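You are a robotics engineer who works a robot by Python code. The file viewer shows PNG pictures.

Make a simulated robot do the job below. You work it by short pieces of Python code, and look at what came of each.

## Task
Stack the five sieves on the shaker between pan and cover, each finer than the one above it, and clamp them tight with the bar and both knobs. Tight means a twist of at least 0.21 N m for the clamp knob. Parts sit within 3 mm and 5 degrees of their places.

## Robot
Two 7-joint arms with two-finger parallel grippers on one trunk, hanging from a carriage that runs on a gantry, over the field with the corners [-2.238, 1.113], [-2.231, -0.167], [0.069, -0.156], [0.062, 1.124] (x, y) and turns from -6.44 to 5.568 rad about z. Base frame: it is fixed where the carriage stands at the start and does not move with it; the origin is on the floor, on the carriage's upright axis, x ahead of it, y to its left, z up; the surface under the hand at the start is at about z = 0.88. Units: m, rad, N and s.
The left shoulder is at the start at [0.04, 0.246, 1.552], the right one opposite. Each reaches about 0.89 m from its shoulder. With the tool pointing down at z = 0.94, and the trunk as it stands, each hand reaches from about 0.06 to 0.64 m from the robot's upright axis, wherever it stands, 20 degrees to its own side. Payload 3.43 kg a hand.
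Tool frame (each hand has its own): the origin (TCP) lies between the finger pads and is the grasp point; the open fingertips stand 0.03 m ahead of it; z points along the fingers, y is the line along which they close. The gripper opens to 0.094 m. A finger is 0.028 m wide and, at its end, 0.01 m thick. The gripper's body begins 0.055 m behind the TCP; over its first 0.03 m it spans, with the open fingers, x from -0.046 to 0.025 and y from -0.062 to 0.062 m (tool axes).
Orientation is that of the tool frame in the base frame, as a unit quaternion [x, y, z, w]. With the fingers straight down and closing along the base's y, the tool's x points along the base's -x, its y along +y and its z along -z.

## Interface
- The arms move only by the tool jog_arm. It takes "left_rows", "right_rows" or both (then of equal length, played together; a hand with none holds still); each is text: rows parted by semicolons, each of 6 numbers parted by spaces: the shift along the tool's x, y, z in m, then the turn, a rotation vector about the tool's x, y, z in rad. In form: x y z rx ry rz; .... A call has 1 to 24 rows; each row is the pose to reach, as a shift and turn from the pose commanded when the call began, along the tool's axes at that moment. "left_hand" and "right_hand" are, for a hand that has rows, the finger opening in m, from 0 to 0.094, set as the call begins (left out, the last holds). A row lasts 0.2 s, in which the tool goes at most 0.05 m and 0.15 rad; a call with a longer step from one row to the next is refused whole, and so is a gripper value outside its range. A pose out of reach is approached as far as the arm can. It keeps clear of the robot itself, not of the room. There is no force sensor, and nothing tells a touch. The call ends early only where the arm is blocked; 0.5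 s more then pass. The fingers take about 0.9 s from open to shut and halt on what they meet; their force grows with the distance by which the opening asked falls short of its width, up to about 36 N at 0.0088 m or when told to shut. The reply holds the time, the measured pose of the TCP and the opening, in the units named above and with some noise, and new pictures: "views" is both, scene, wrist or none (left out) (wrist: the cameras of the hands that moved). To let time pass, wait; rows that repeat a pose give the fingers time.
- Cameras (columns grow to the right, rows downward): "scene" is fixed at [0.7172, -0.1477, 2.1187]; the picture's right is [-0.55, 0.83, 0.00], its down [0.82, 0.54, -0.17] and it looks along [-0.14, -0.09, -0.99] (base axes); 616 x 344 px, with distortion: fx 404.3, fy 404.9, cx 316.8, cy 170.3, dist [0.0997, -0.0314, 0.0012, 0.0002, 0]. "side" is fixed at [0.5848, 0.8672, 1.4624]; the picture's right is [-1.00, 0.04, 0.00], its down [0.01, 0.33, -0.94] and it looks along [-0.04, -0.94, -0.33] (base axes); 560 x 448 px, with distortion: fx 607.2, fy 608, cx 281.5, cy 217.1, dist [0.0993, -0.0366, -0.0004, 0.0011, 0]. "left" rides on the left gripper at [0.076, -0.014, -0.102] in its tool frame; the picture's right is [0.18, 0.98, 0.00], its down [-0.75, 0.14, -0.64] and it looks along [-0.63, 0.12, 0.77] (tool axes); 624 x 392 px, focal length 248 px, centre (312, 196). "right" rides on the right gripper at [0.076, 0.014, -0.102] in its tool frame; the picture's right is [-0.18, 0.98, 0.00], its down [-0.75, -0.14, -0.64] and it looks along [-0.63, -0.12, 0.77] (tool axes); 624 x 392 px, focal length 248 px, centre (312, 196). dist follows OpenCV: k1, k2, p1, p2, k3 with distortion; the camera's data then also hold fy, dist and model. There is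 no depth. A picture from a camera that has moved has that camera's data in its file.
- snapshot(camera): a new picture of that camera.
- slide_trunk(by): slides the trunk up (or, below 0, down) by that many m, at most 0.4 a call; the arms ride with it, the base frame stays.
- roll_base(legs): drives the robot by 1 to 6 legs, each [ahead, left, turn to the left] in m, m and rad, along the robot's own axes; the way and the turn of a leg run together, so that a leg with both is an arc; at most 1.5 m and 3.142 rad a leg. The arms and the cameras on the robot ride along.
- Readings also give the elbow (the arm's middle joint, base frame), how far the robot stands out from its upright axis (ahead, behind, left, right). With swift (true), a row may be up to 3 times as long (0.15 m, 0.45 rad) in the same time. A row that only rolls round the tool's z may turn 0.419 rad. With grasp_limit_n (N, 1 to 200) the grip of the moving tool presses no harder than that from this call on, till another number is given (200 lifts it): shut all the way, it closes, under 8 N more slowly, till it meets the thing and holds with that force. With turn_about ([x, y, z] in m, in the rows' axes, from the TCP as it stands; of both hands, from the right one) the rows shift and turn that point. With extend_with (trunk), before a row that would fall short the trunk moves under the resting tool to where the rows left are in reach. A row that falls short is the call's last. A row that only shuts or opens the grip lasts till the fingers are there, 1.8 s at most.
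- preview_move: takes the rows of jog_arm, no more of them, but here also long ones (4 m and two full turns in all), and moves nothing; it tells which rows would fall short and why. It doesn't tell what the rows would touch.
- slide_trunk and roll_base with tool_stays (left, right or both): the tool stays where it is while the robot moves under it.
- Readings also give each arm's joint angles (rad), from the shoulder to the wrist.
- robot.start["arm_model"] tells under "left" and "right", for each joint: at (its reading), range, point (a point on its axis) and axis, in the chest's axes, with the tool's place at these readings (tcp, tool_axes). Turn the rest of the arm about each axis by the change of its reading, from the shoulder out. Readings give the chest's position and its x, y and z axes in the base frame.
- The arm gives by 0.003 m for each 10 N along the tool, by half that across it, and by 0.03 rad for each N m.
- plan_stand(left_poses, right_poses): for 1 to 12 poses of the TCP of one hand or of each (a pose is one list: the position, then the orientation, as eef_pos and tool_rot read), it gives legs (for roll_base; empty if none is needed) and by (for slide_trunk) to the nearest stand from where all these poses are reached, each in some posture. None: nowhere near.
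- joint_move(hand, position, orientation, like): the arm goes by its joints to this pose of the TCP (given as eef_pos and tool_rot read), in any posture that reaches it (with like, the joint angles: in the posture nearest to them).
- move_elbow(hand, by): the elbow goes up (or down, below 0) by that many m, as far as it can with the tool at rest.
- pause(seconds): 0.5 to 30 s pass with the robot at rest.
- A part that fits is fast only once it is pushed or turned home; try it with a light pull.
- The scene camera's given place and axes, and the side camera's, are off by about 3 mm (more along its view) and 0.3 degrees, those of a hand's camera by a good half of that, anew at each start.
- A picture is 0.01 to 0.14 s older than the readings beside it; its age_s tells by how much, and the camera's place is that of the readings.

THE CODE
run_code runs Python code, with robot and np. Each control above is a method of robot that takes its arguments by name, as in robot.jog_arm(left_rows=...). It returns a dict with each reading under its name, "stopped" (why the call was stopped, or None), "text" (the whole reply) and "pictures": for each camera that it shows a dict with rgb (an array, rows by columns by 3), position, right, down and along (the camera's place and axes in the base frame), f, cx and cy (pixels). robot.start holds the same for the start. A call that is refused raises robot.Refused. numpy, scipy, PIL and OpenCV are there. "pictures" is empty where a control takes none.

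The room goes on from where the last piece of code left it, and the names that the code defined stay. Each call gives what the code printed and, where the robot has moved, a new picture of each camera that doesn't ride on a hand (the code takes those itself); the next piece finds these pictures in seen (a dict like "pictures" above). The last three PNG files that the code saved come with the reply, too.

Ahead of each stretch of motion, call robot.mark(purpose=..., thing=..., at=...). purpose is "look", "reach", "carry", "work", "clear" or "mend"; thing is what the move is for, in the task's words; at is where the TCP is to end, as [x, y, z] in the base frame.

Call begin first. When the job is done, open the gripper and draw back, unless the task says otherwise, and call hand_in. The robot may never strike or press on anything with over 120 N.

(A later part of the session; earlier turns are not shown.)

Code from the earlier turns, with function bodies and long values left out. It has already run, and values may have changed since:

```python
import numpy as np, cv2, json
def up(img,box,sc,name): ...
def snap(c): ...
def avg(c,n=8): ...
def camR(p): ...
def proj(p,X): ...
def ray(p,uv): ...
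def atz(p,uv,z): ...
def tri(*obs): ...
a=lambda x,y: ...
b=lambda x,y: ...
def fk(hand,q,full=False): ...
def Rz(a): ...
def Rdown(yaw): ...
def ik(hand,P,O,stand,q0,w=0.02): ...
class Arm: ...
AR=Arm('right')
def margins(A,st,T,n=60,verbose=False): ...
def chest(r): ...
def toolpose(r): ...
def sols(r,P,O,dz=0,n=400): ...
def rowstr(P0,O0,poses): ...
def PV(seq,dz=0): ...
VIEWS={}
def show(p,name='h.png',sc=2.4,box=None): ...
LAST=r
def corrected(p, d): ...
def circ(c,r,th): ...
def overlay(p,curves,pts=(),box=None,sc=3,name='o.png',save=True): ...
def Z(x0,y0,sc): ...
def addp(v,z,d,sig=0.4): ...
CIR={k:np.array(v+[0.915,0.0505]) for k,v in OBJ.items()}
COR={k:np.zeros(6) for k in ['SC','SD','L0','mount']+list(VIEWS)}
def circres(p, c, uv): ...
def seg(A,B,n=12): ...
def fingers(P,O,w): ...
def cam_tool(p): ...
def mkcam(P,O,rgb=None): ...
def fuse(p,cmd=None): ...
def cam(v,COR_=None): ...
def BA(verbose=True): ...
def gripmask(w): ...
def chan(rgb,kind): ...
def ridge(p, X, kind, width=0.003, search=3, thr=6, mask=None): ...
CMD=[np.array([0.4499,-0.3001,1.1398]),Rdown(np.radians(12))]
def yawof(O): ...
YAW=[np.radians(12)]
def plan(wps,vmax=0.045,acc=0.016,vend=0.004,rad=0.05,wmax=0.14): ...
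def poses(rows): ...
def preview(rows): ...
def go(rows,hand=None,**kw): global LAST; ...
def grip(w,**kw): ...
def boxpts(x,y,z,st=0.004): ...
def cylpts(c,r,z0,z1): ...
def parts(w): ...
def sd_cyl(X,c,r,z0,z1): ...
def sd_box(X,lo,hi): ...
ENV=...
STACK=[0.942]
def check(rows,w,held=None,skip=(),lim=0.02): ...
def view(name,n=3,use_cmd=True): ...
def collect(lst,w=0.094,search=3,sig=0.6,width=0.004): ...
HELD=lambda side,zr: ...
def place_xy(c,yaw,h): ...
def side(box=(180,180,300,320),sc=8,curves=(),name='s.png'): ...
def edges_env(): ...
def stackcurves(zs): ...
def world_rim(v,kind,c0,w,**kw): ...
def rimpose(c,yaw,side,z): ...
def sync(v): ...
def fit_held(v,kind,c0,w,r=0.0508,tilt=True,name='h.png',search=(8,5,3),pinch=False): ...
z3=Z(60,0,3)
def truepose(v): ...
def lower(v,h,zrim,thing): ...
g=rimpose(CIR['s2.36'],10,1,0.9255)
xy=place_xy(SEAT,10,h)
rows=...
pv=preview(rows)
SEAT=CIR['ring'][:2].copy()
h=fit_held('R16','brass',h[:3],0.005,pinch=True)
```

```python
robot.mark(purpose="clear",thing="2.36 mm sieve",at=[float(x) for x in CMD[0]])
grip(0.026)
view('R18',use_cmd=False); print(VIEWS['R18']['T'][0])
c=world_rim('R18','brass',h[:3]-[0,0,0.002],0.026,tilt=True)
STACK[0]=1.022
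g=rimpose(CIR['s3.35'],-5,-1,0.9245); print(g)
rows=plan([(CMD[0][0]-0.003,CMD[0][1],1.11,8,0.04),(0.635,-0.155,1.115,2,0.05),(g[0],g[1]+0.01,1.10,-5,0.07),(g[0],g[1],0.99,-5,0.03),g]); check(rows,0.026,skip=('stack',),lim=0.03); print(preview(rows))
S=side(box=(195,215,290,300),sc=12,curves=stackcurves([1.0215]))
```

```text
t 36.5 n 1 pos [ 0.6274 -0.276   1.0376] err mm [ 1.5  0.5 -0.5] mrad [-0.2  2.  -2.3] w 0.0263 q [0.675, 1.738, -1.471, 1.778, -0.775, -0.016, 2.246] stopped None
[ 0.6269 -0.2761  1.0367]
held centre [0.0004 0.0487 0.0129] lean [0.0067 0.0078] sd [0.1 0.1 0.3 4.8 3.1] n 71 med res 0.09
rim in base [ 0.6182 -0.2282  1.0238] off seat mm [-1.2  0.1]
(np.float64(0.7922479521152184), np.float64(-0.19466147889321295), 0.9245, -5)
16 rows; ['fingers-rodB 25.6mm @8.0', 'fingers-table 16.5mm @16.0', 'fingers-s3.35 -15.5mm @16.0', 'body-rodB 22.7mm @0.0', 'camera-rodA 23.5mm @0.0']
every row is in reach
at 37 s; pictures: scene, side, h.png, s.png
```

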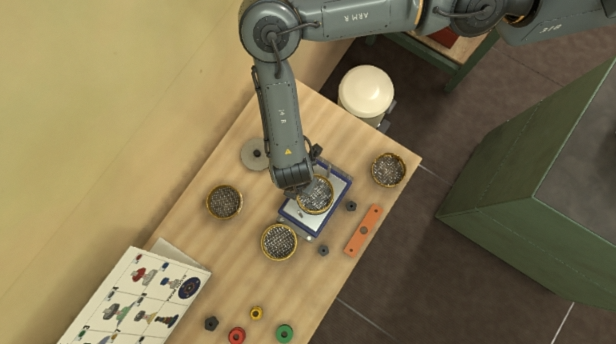

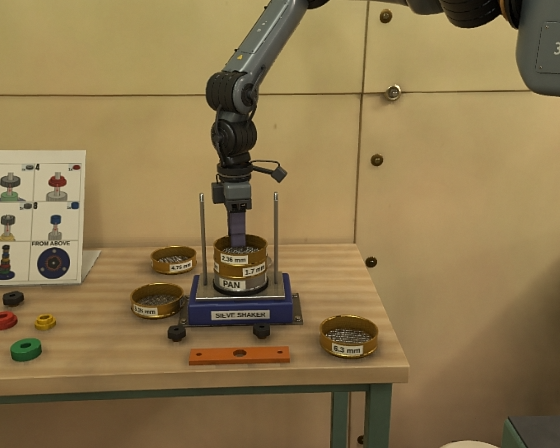

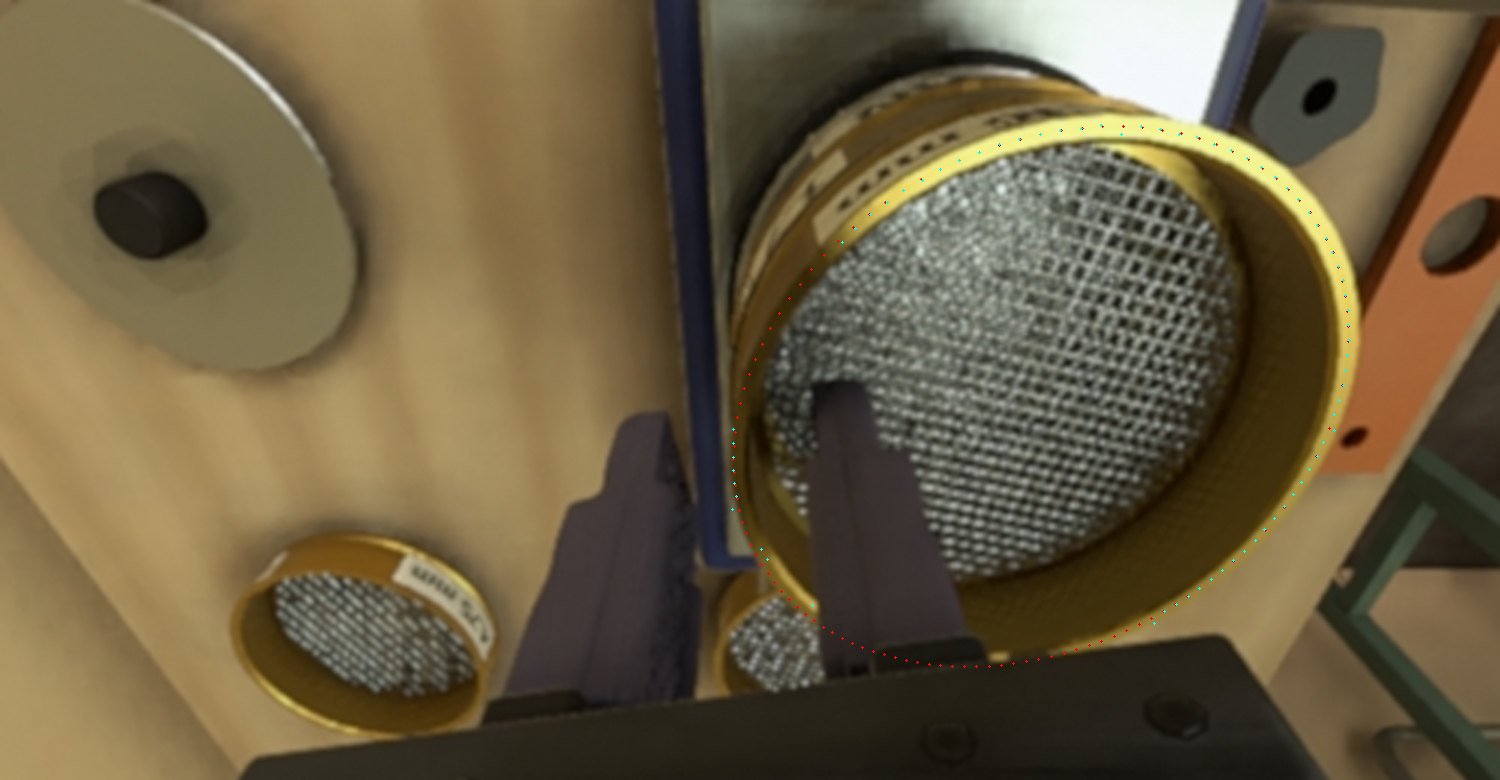

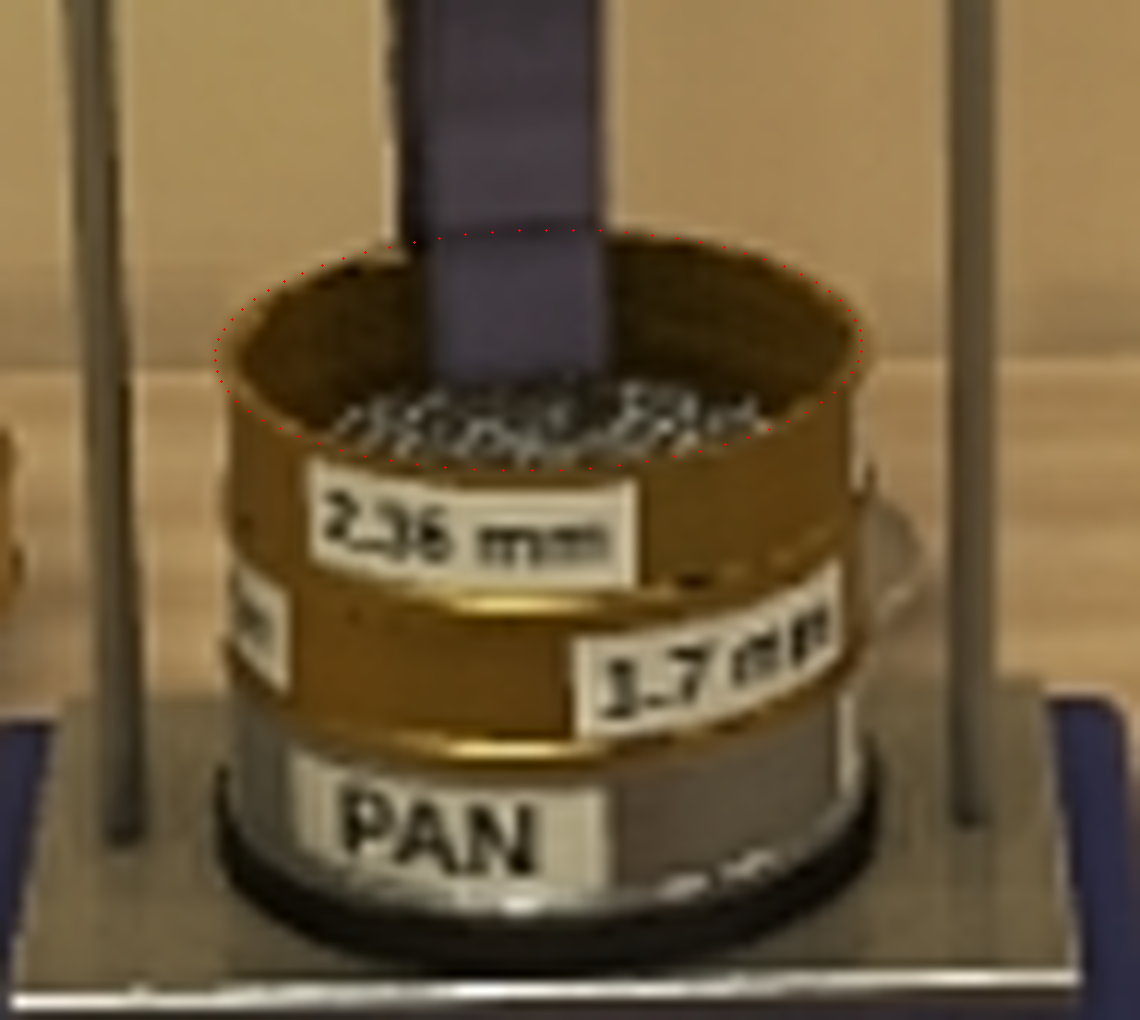

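```python
def armclear(P,yaw,q1rng=(0.2,1.7),n=300):
    c,C=chest(LAST); Q,el,mg=sols(LAST,P,Rdown(np.radians(yaw)),n=n); s=(Q[:,0]>q1rng[0])&(Q[:,0]<q1rng[1])&(Q[:,2]<0); Q=Q[s]
    _,_,ps,_=AR.fk(Q); ps=ps@C.T+c
    for i in np.argsort(Q[:,0])[::max(1,len(Q)//6)]:
        X=np.vstack([seg(ps[i,3],ps[i,4],30),seg(ps[i,4],ps[i,5],10)])
        print(Q[i].round(2),'elbow',ps[i,3].round(2),'axis to rods',[round(ENV[k](X).min(),3) for k in('rodA','rodB')])
armclear(g[:3],-5)
g475=rimpose(CIR['s4.75'],45,-1,0.9245); print(g475); armclear(g475[:3],45)
```

```text
[ 0.52  0.81 -0.01  0.39 -1.04 -0.75  1.29] elbow [ 0.52 -0.23  1.3 ] axis to rods [np.float64(0.139), np.float64(0.078)]
[ 0.77  0.83 -0.8   0.2  -1.09 -0.21  1.58] elbow [ 0.54 -0.19  1.33] axis to rods [np.float64(0.173), np.float64(0.103)]
[ 0.81  0.88 -1.18  0.35 -1.06  0.06  1.85] elbow [ 0.54 -0.2   1.33] axis to rods [np.float64(0.176), np.float64(0.104)]
[ 0.9   0.96 -1.61  0.55 -0.92  0.28  2.16] elbow [ 0.55 -0.22  1.35] axis to rods [np.float64(0.184), np.float64(0.103)]
[ 1.    0.98 -1.9   0.65 -0.78  0.38  2.35] elbow [ 0.55 -0.22  1.36] axis to rods [np.float64(0.189), np.float64(0.102)]
[ 1.23  0.95 -2.51  0.8  -0.4   0.53  2.78] elbow [ 0.57 -0.21  1.39] axis to rods [np.float64(0.193), np.float64(0.093)]
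[ 1.25  0.94 -2.57  0.81 -0.36  0.54  2.82] elbow [ 0.57 -0.2   1.39] axis to rods [np.float64(0.193), np.float64(0.092)]
(np.float64(0.7453871916966699), np.float64(-0.4147290647008286), 0.9245, 45)
[ 0.44  1.15 -1.24  0.42 -0.84  0.45  0.96] elbow [ 0.51 -0.31  1.34] axis to rods [np.float64(0.193), np.float64(0.162)]
[ 0.47  1.1  -1.19  0.3  -0.91  0.44  0.85] elbow [ 0.51 -0.29  1.33] axis to rods [np.float64(0.184), np.float64(0.16)]
[ 0.48  1.09 -1.19  0.28 -0.92  0.44  0.84] elbow [ 0.51 -0.29  1.33] axis to rods [np.float64(0.183), np.float64(0.159)]
[ 0.49  1.08 -1.2   0.25 -0.92  0.45  0.82] elbow [ 0.51 -0.29  1.33] axis to rods [np.float64(0.181), np.float64(0.157)]
[ 0.73  1.26 -1.99  0.7  -0.39  0.59  1.5 ] elbow [ 0.52 -0.32  1.38] axis to rods [np.float64(0.204), np.float64(0.161)]
[ 0.96  1.22 -2.52  0.75 -0.04  0.63  1.85] elbow [ 0.53 -0.31  1.39] axis to rods [np.float64(0.205), np.float64(0.169)]
[ 0.97  1.22 -2.55  0.75 -0.02  0.63  1.87] elbow [ 0.53 -0.31  1.39] axis to rods [np.float64(0.205), np.float64(0.169)]
at 37 s; pictures: none, as the robot has not moved
```

```python
robot.mark(purpose="reach",thing="3.35 mm sieve",at=[float(x) for x in g[:3]])
go(rows)
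view('R19',use_cmd=False); print(VIEWS['R19']['T'][0])
c=world_rim('R19','brass',[0,-0.0495,VIEWS['R19']['T'][0][2]-0.9088],0.026,tilt=False,search=(10,6,3))
```

```text
t 40.2 n 16 pos [ 0.7907 -0.1941  0.9211] err mm [-1.5  0.6 -3.4] mrad [ 0.   0.  -2.8] w 0.0263 q [0.838, 0.909, -1.381, 0.435, -1.002, 0.171, 1.998] stopped None
[ 0.7903 -0.194   0.9221]
held centre [-0.0018 -0.0499  0.0129] lean [ 0. -0.] sd [0.1 0.1 0.2 0.1 0.1] n 68 med res 0.2
rim in base [ 0.7876 -0.2438  0.9092] off seat mm [168.2 -15.5]
at 40 s; pictures: scene, side, h.png
```

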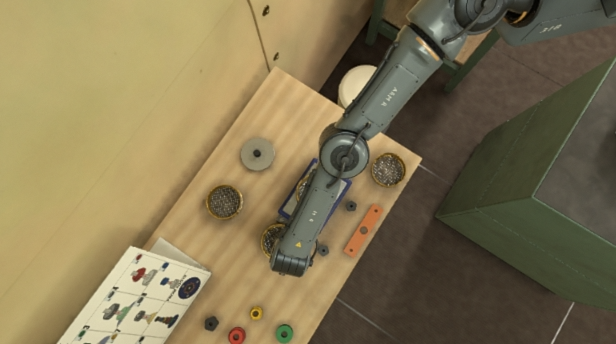

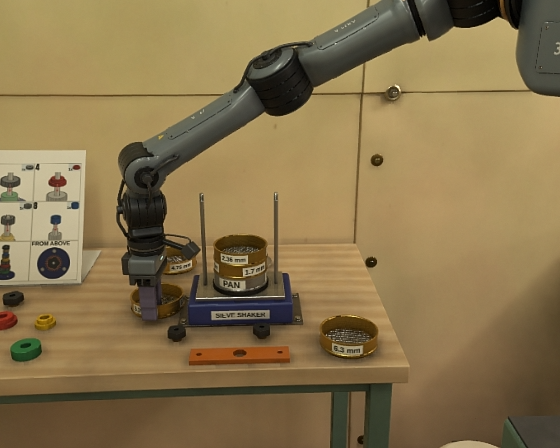

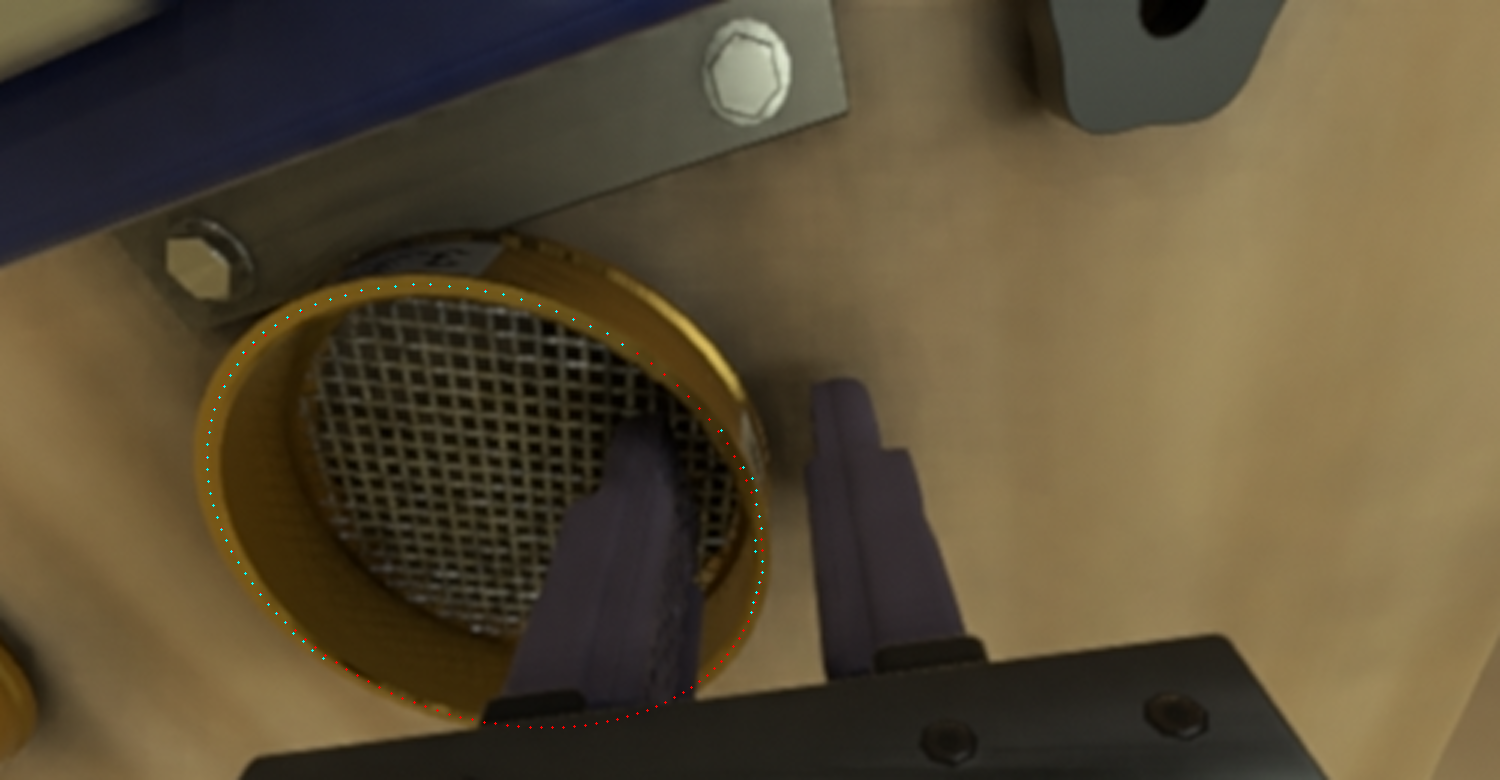

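```python
sync('R19')
def close_centred(c,side_,thing,n=4):
    t=np.array(rimpose(c,np.degrees(YAW[0]),side_,CMD[0][2])[:3])
    robot.mark(purpose="reach",thing=thing,at=[float(x) for x in t])
    go(np.array([np.r_[t,YAW[0]]]*n),hand=0.0)
close_centred(c,-1,'3.35 mm sieve')
view('R20',use_cmd=False)
h=fit_held('R20','brass',[0.0,-0.0494,0.013],0.005,pinch=True,name='a.png')
assert abs(h[0])<0.002 and 0.003<LAST['right_gripper_width']<0.006
xy=place_xy(SEAT,0,h); print(xy)
rows=plan([(CMD[0][0]+0.002,CMD[0][1],1.01,-5,0.05),(0.765,-0.07,1.07,-2,0.06),(0.62,-0.07,1.084,0,0.06),(xy[0],xy[1],1.081,0,0.01),(xy[0],xy[1],1.073,0)],vmax=0.042,acc=0.014); check(rows,0.005,HELD(-1,h[2]),skip=('s3.35',),lim=0.03); pv=preview(rows); print(pv)
```

```text
t 41.0 n 4 pos [ 0.7937 -0.1937  0.9219] err mm [ 1.8  0.8 -0.2] mrad [ 0.1  2.  -2.8] w 0.0045 q [0.857, 0.876, -1.417, 0.365, -1.004, 0.209, 1.981] stopped None
held centre [-0.     -0.0496  0.0122] lean [-0.0096 -0.011 ] sd [0.1 0.4 0.6 5.9 5.5] n 52 med res 0.13
[ 0.6194 -0.1787]
15 rows; ['fingers-table 14.1mm @0.0', 'fingers-stack 21.0mm @15.0', 'camera-stack 25.6mm @0.0', 'held-rodA 13.1mm @15.0', 'held-rodB 13.1mm @14.7', 'held-shaker 20.6mm @0.0', 'held-table 0.9mm @0.0', 'held-stack 7.8mm @15.0']
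every row is in reach
at 41 s; pictures: scene, side, a.png
```

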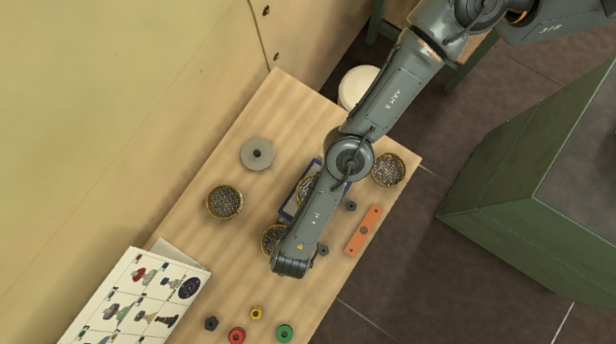

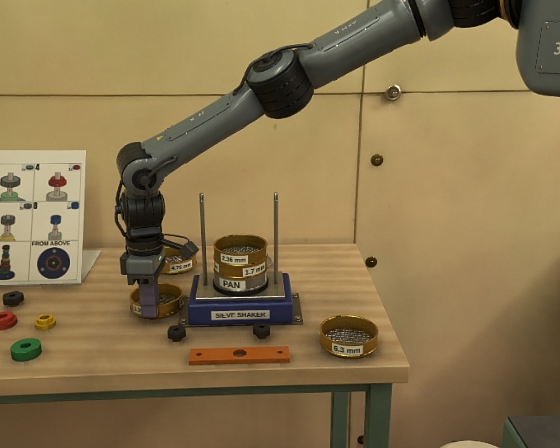

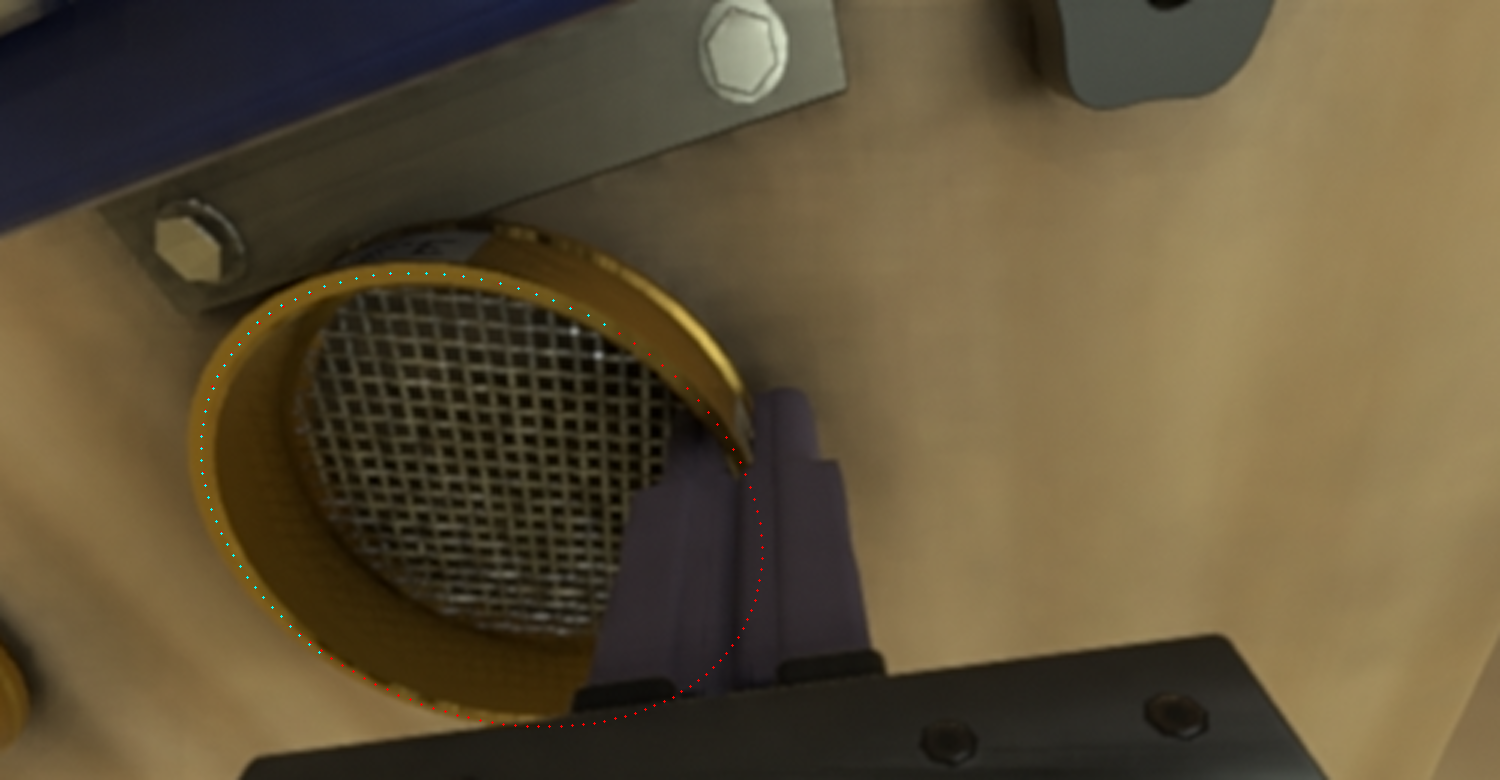

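```python
robot.mark(purpose="carry",thing="3.35 mm sieve",at=[float(xy[0]),float(xy[1]),1.06])
go(rows); del ENV['s3.35']
view('R21',use_cmd=False); print(VIEWS['R21']['T'][0])
c=world_rim('R21','brass',h[:3],0.005,pinch=True)
S=side(box=(195,200,290,300),sc=10,curves=stackcurves([1.0215]))
```

```text
t 44.4 n 15 pos [ 0.6215 -0.1789  1.0755] err mm [ 2.1 -0.2  2.5] mrad [ 0.  0. -4.] w 0.0044 q [0.646, 1.641, -1.182, 1.909, -1.047, -0.117, 2.632] stopped None
[ 0.6208 -0.1786  1.0755]
held centre [-0.0002 -0.0495  0.0128] lean [0.0003 0.    ] sd [0.1 0.4 0.6 5.8 4.9] n 54 med res 0.25
rim in base [ 0.6208 -0.2281  1.0628] off seat mm [1.4 0.2]
at 44 s; pictures: scene, side, h.png, s.png
```

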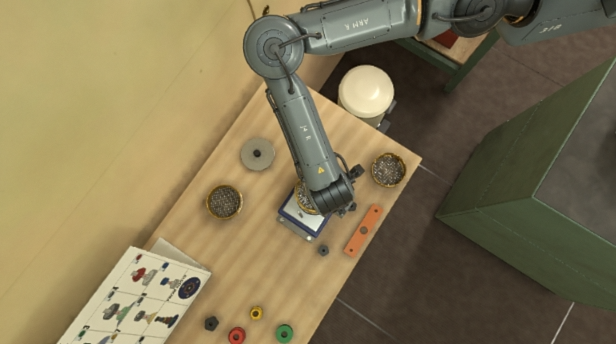

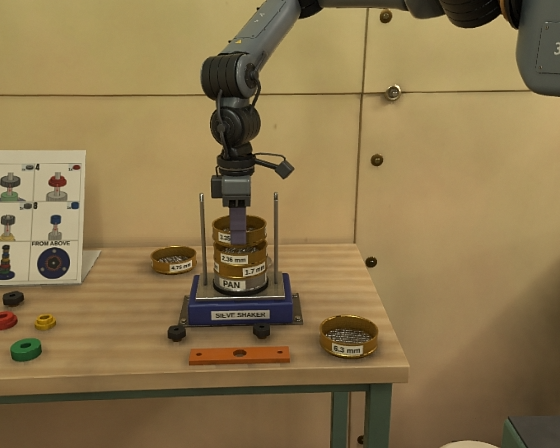

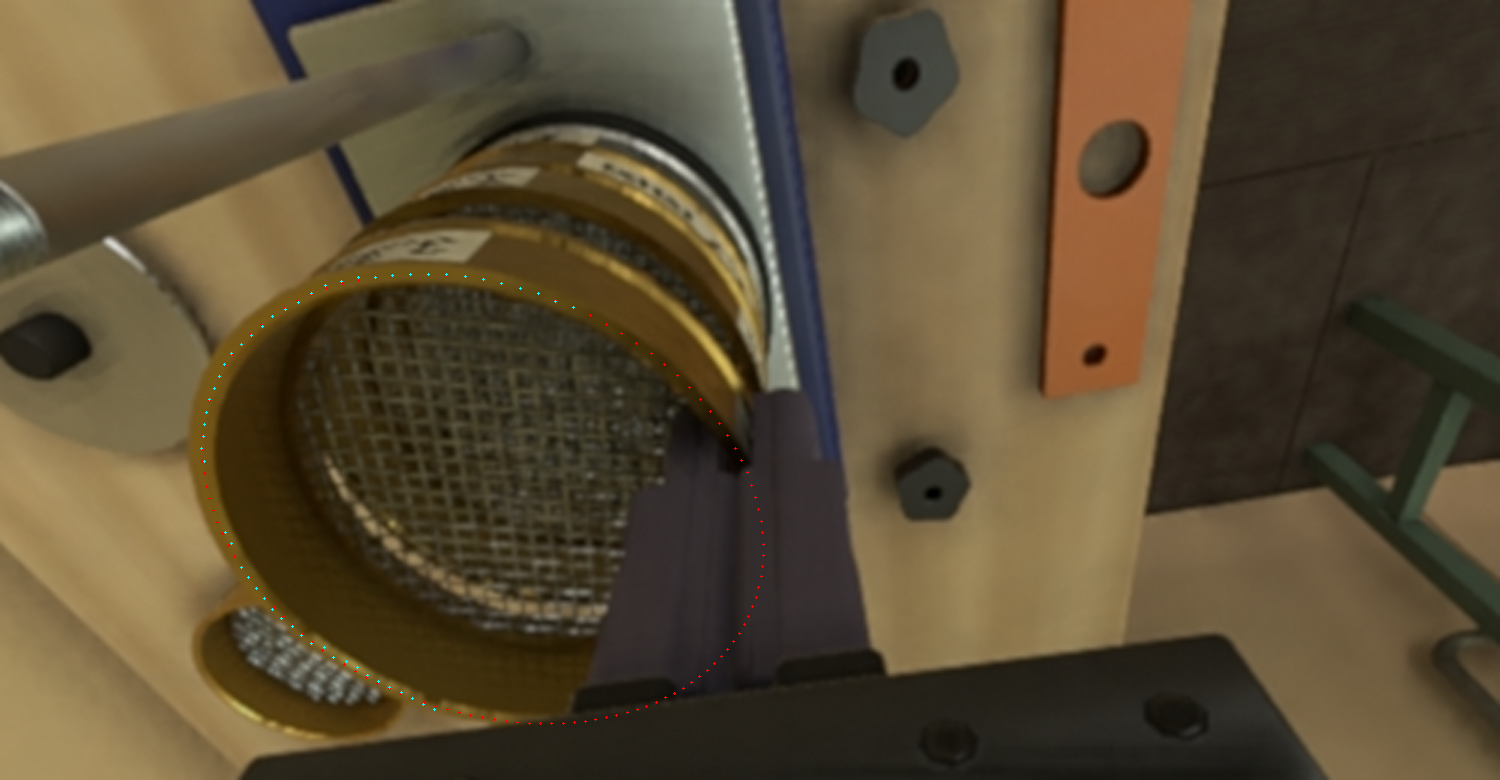

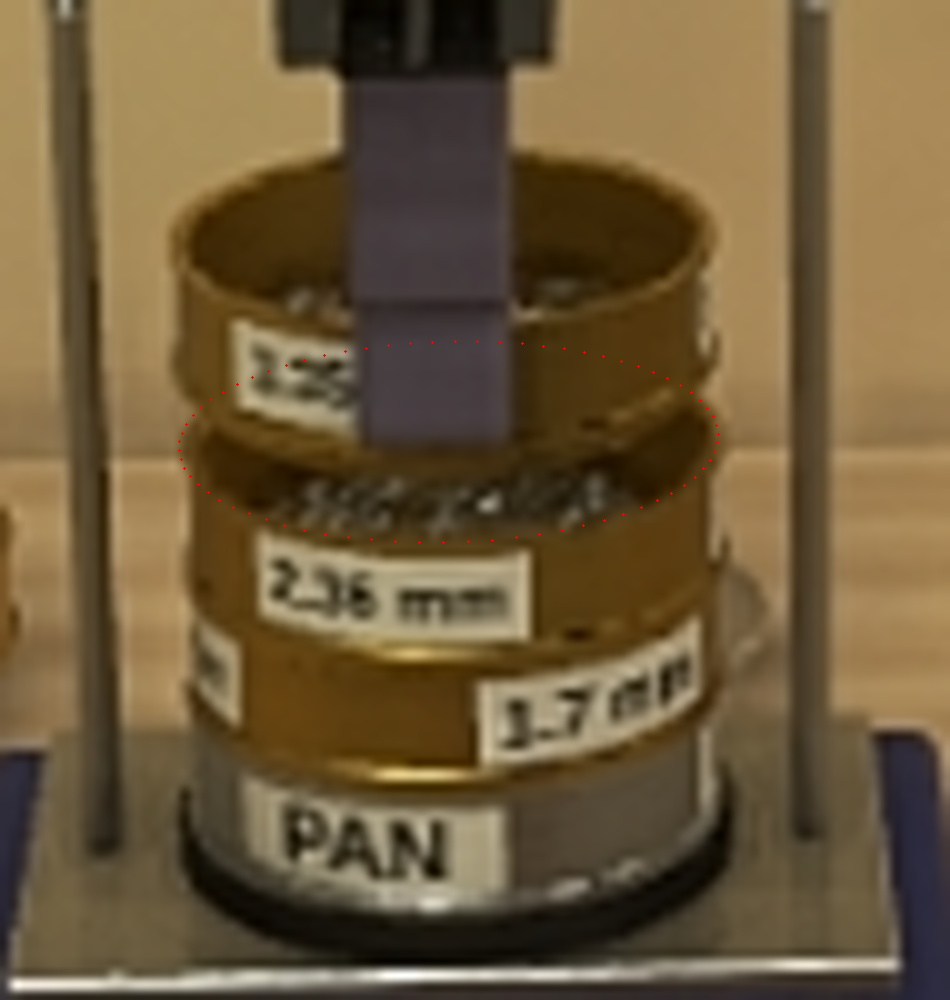

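```python
addp('R21',z3,dict(knob1=(906,75),knob2=(933,493),barC=(1113,158,.8),barH2=(1095,354),plate_c3=(288,30,.8),coverknob=(31,352,1)),0.5)
BA(verbose=False); print((COR['R21']*1000).round(1),(COR['mount']*1000).round(1)); SEAT=CIR['ring'][:2].copy(); print(SEAT)
h=fit_held('R21','brass',h[:3],0.005,pinch=True)
lower('R21',h,1.0468,'3.35 mm sieve')
view('R22',use_cmd=False); print(VIEWS['R22']['T'][0])
c=world_rim('R22','brass',h[:3],0.005,pinch=True)
S=side(box=(195,200,290,300),sc=10,curves=stackcurves([1.0475]))
```

```text
[-0.3 -0.   0.1 -0.3  0.4 -0.1] [ 1.2  0.8  1.3 -1.4 -0.9  0.7]
[ 0.6195 -0.2284]
held centre [-0.0002 -0.0495  0.0127] lean [ 0.0003 -0.0003] sd [0.1 0.4 0.6 5.8 4.9] n 54 med res 0.25
move mm [ -0.9  -0.2 -16.3]
t 45.8 n 5 pos [ 0.6215 -0.1785  1.0599] err mm [3.  0.4 3.2] mrad [-2.  2. -4.] w 0.0044 q [0.625, 1.614, -1.196, 1.878, -1.016, -0.131, 2.616] stopped None
[ 0.6209 -0.1789  1.0601]
held centre [-0.0001 -0.0494  0.0125] lean [0.0016 0.    ] sd [0.1 0.4 0.6 6.  4.8] n 54 med res 0.31
rim in base [ 0.6209 -0.2283  1.0477] off seat mm [1.4 0. ]
at 46 s; pictures: scene, side, h.png, s.png
```

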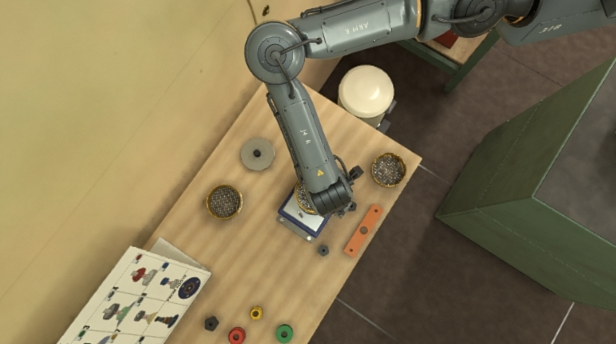

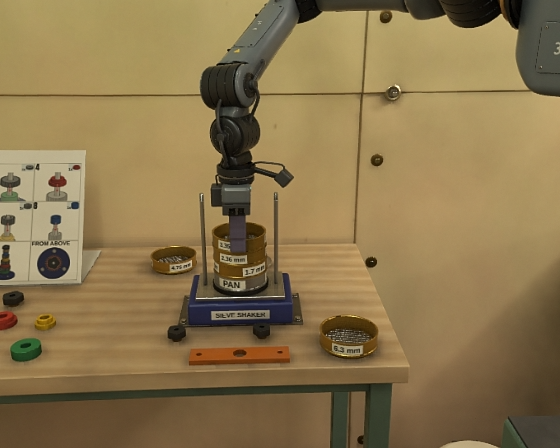

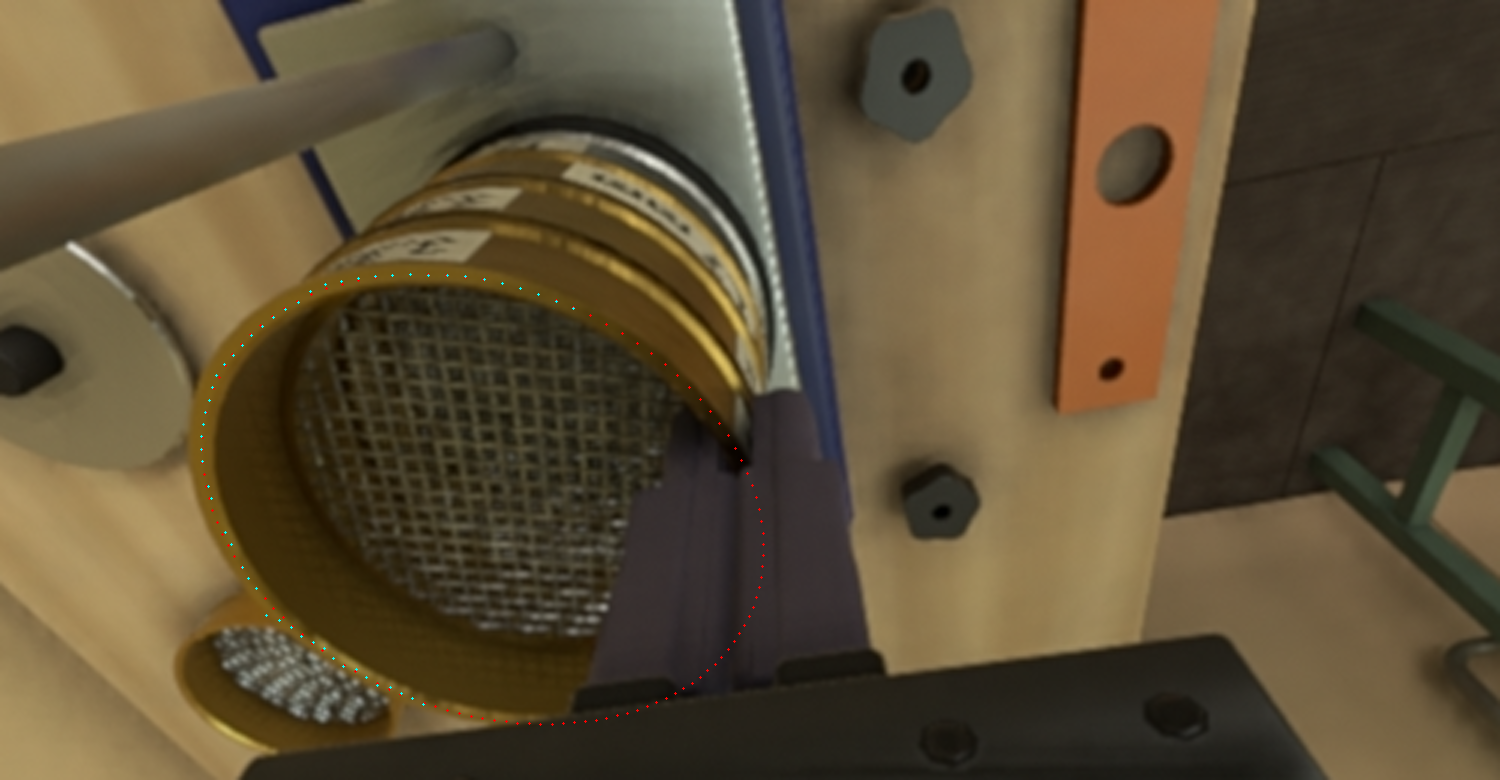

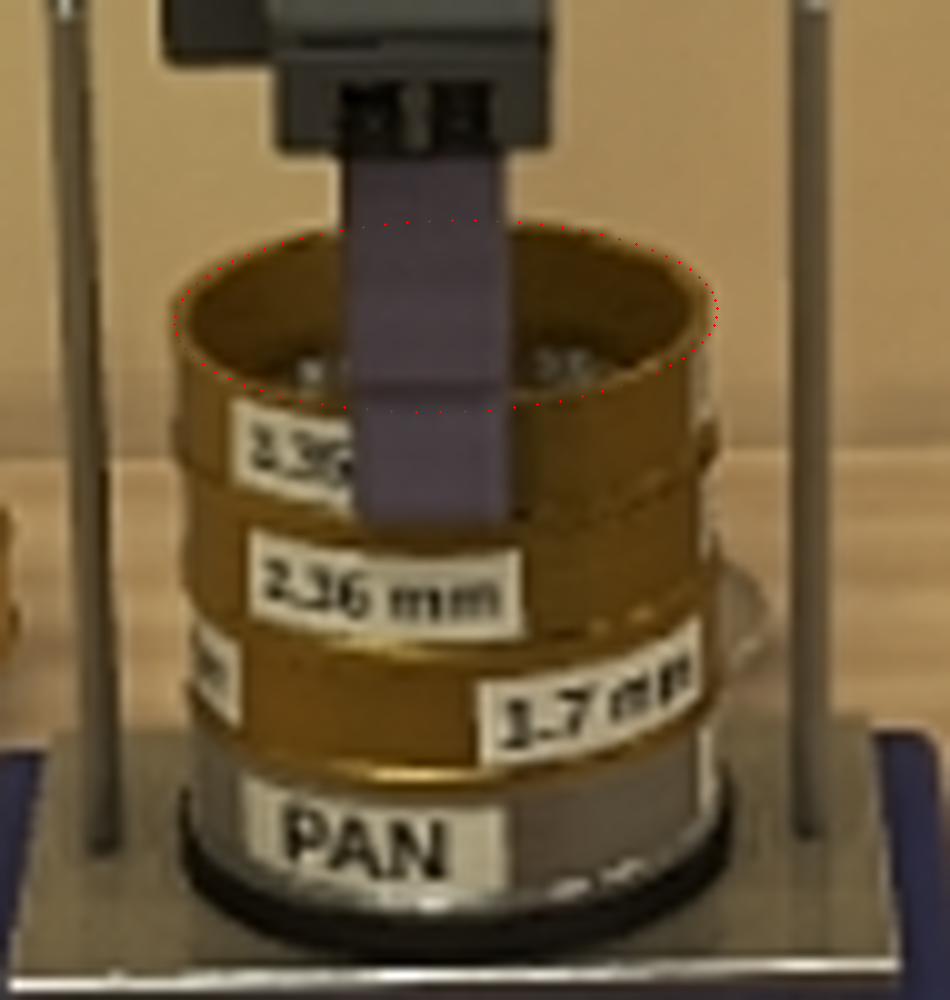

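```python
robot.mark(purpose="clear",thing="3.35 mm sieve",at=[float(x) for x in CMD[0]])
grip(0.026)
view('R23',use_cmd=False); print(VIEWS['R23']['T'][0])
c=world_rim('R23','brass',h[:3],0.026,tilt=True,name='a.png')
STACK[0]=1.048; sync('R23')
g=rimpose(CIR['s4.75'],50,-1,0.9255); print(g)
rows=plan([(CMD[0][0],CMD[0][1],1.115,2,0.035),(0.63,-0.33,1.125,15,0.06),(g[0],g[1],1.07,50,0.08),g]); check(rows,0.026,lim=0.03); print(preview(rows))
```

```text
t 46.6 n 1 pos [ 0.6208 -0.1796  1.0577] err mm [ 2.3 -0.7  1. ] mrad [-2.  2. -4.] w 0.0265 q [0.623, 1.611, -1.199, 1.874, -1.012, -0.133, 2.615] stopped None
[ 0.6209 -0.1794  1.0574]
held centre [-0.0001 -0.0499  0.0112] lean [0.0023 0.0001] sd [0.1 0.2 0.4 5.9 3.9] n 57 med res 0.27
rim in base [ 0.6208 -0.2294  1.0464] off seat mm [ 1.4 -1. ]
(np.float64(0.742488415045604), np.float64(-0.41801402009566), 0.9255, 50)
15 rows; ['fingers-table 17.5mm @15.0', 'fingers-s4.75 -14.5mm @15.0', 'fingers-stack -20.6mm @0.0', 'body-rodB 28.1mm @0.0']
every row is in reach
at 47 s; pictures: scene, side, a.png
```

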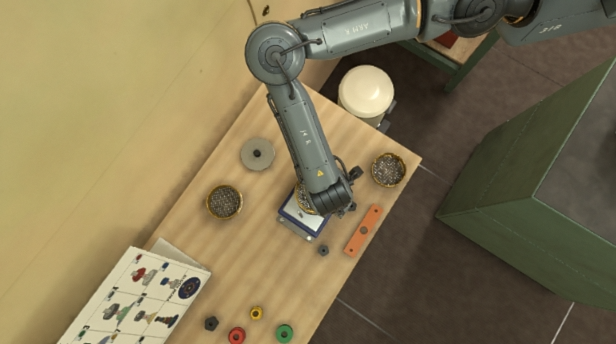

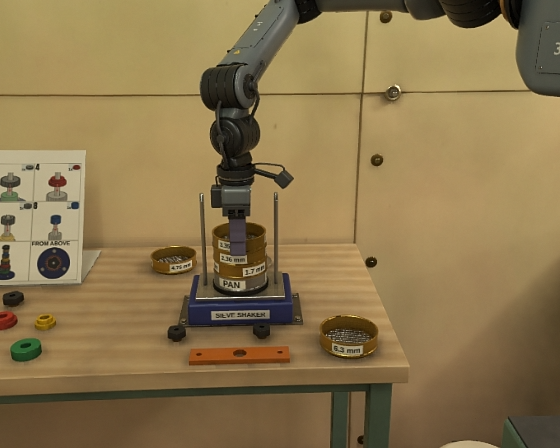

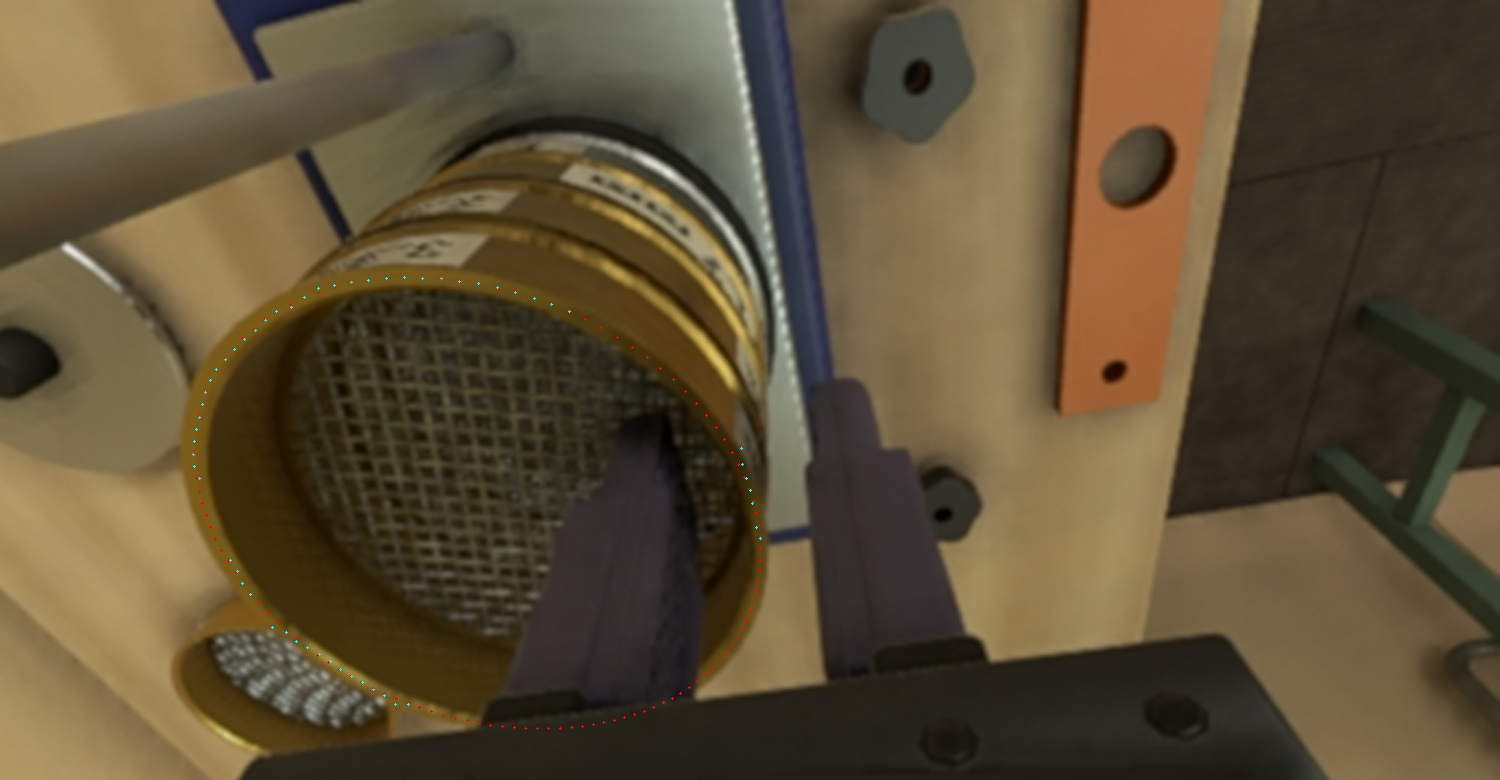

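```python
rows=plan([(CMD[0][0],CMD[0][1],1.125,2,0.035),(0.63,-0.33,1.125,15,0.06),(g[0],g[1],1.07,50,0.08),g]); check(rows,0.026,lim=0.03); print(rows[:6])
robot.mark(purpose="reach",thing="4.75 mm sieve",at=[float(x) for x in g[:3]])
go(rows)
view('R24',use_cmd=False); print(VIEWS['R24']['T'][0])
c=world_rim('R24','brass',[0,-0.0495,VIEWS['R24']['T'][0][2]-0.9088],0.026,tilt=False,search=(10,6,3))
S=side(box=(195,200,290,300),sc=10,curves=stackcurves([1.0475]))
```

```text
15 rows; ['fingers-table 17.5mm @15.0', 'fingers-s4.75 -14.5mm @15.0', 'fingers-stack -20.6mm @0.0', 'body-rodB 28.1mm @0.0']
[[ 0.6209 -0.1794  1.0683  0.0056]
 [ 0.6209 -0.1796  1.0948  0.0196]
 [ 0.6216 -0.1912  1.1188  0.0495]
 [ 0.6235 -0.2214  1.125   0.0981]
 [ 0.6261 -0.2649  1.125   0.1637]
 [ 0.6338 -0.3085  1.1224  0.252 ]]
t 50.1 n 15 pos [ 0.7425 -0.4182  0.9266] err mm [ 0.  -0.2  1.1] mrad [-1.8 -0.8 -0.9] w 0.0265 q [0.468, 1.216, -1.426, 0.56, -0.703, 0.503, 1.059] stopped None
[ 0.7424 -0.4178  0.9268]
held centre [-0.0008 -0.0486  0.0176] lean [-0. -0.] sd [0.1 0.1 0.1 0.1 0.1] n 78 med res 0.4
rim in base [ 0.7801 -0.4486  0.9092] off seat mm [ 160.6 -220.2]
at 50 s; pictures: scene, side, h.png, s.png
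```

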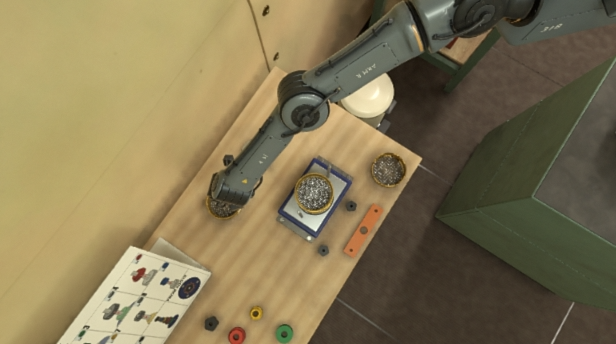

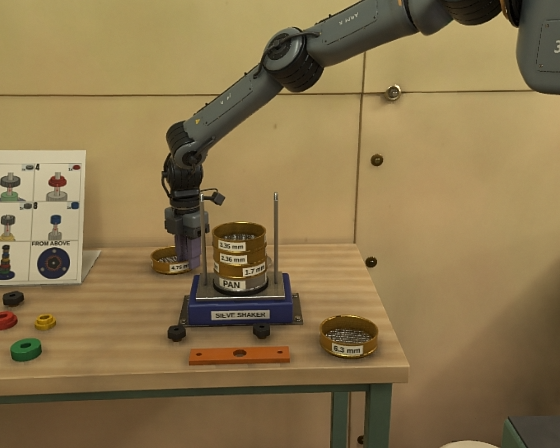

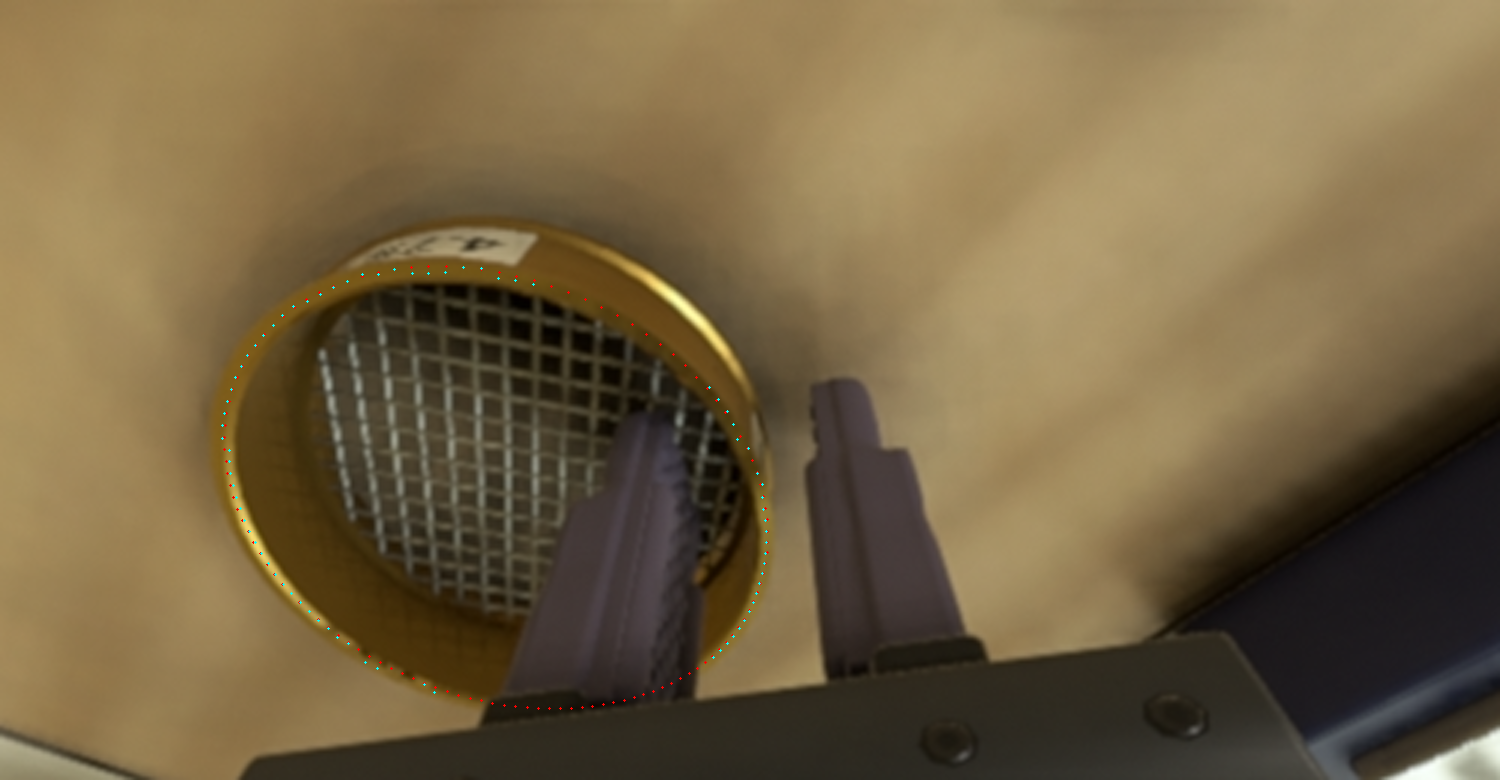

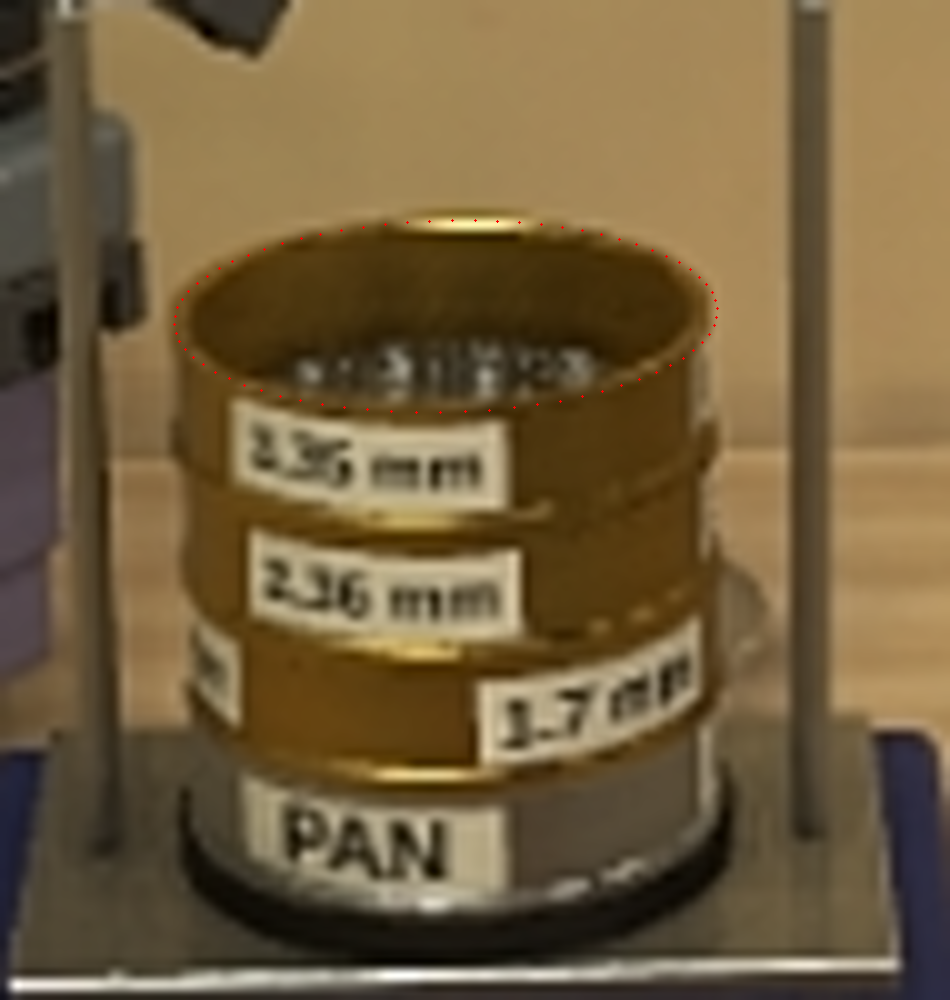

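```python
sync('R24'); CMD[0][2]+=0
t=np.array(rimpose(c,50,-1,CMD[0][2]-0.002)[:3])
robot.mark(purpose="reach",thing="4.75 mm sieve",at=[float(x) for x in t])
go(np.array([np.r_[t,YAW[0]]]*4),hand=0.0)
view('R25',use_cmd=False)
h=fit_held('R25','brass',[0.0,-0.0494,0.016],0.005,pinch=True,name='a.png')
assert abs(h[0])<0.002 and 0.003<LAST['right_gripper_width']<0.006
xy=place_xy(SEAT,8,h); print(xy)
rows=plan([(CMD[0][0],CMD[0][1],1.09,45,0.08),(0.612,-0.335,1.115,10,0.06),(xy[0],xy[1],1.110,8,0.01),(xy[0],xy[1],1.102,8)],vmax=0.042,acc=0.014); check(rows,0.005,HELD(-1,h[2]),skip=('s4.75',),lim=0.03); pv=preview(rows); print(pv)
```

```text
t 50.9 n 4 pos [ 0.7423 -0.4178  0.9242] err mm [ 0.1 -1.  -0.6] mrad [-3.6 -1.7 -0.9] w 0.0043 q [0.469, 1.206, -1.431, 0.546, -0.702, 0.506, 1.058] stopped None
held centre [-0.0004 -0.0495  0.0153] lean [-0.0124 -0.0043] sd [0.2 0.4 0.6 7.3 6.5] n 52 med res 0.4
[ 0.6121 -0.1794]
15 rows; ['fingers-table 16.8mm @0.0', 'fingers-stack 24.0mm @15.0', 'held-rodA 12.9mm @14.0', 'held-rodB 13.4mm @14.7', 'held-table 0.5mm @0.0', 'held-stack 7.7mm @15.0']
every row is in reach
at 51 s; pictures: scene, side, a.png
```

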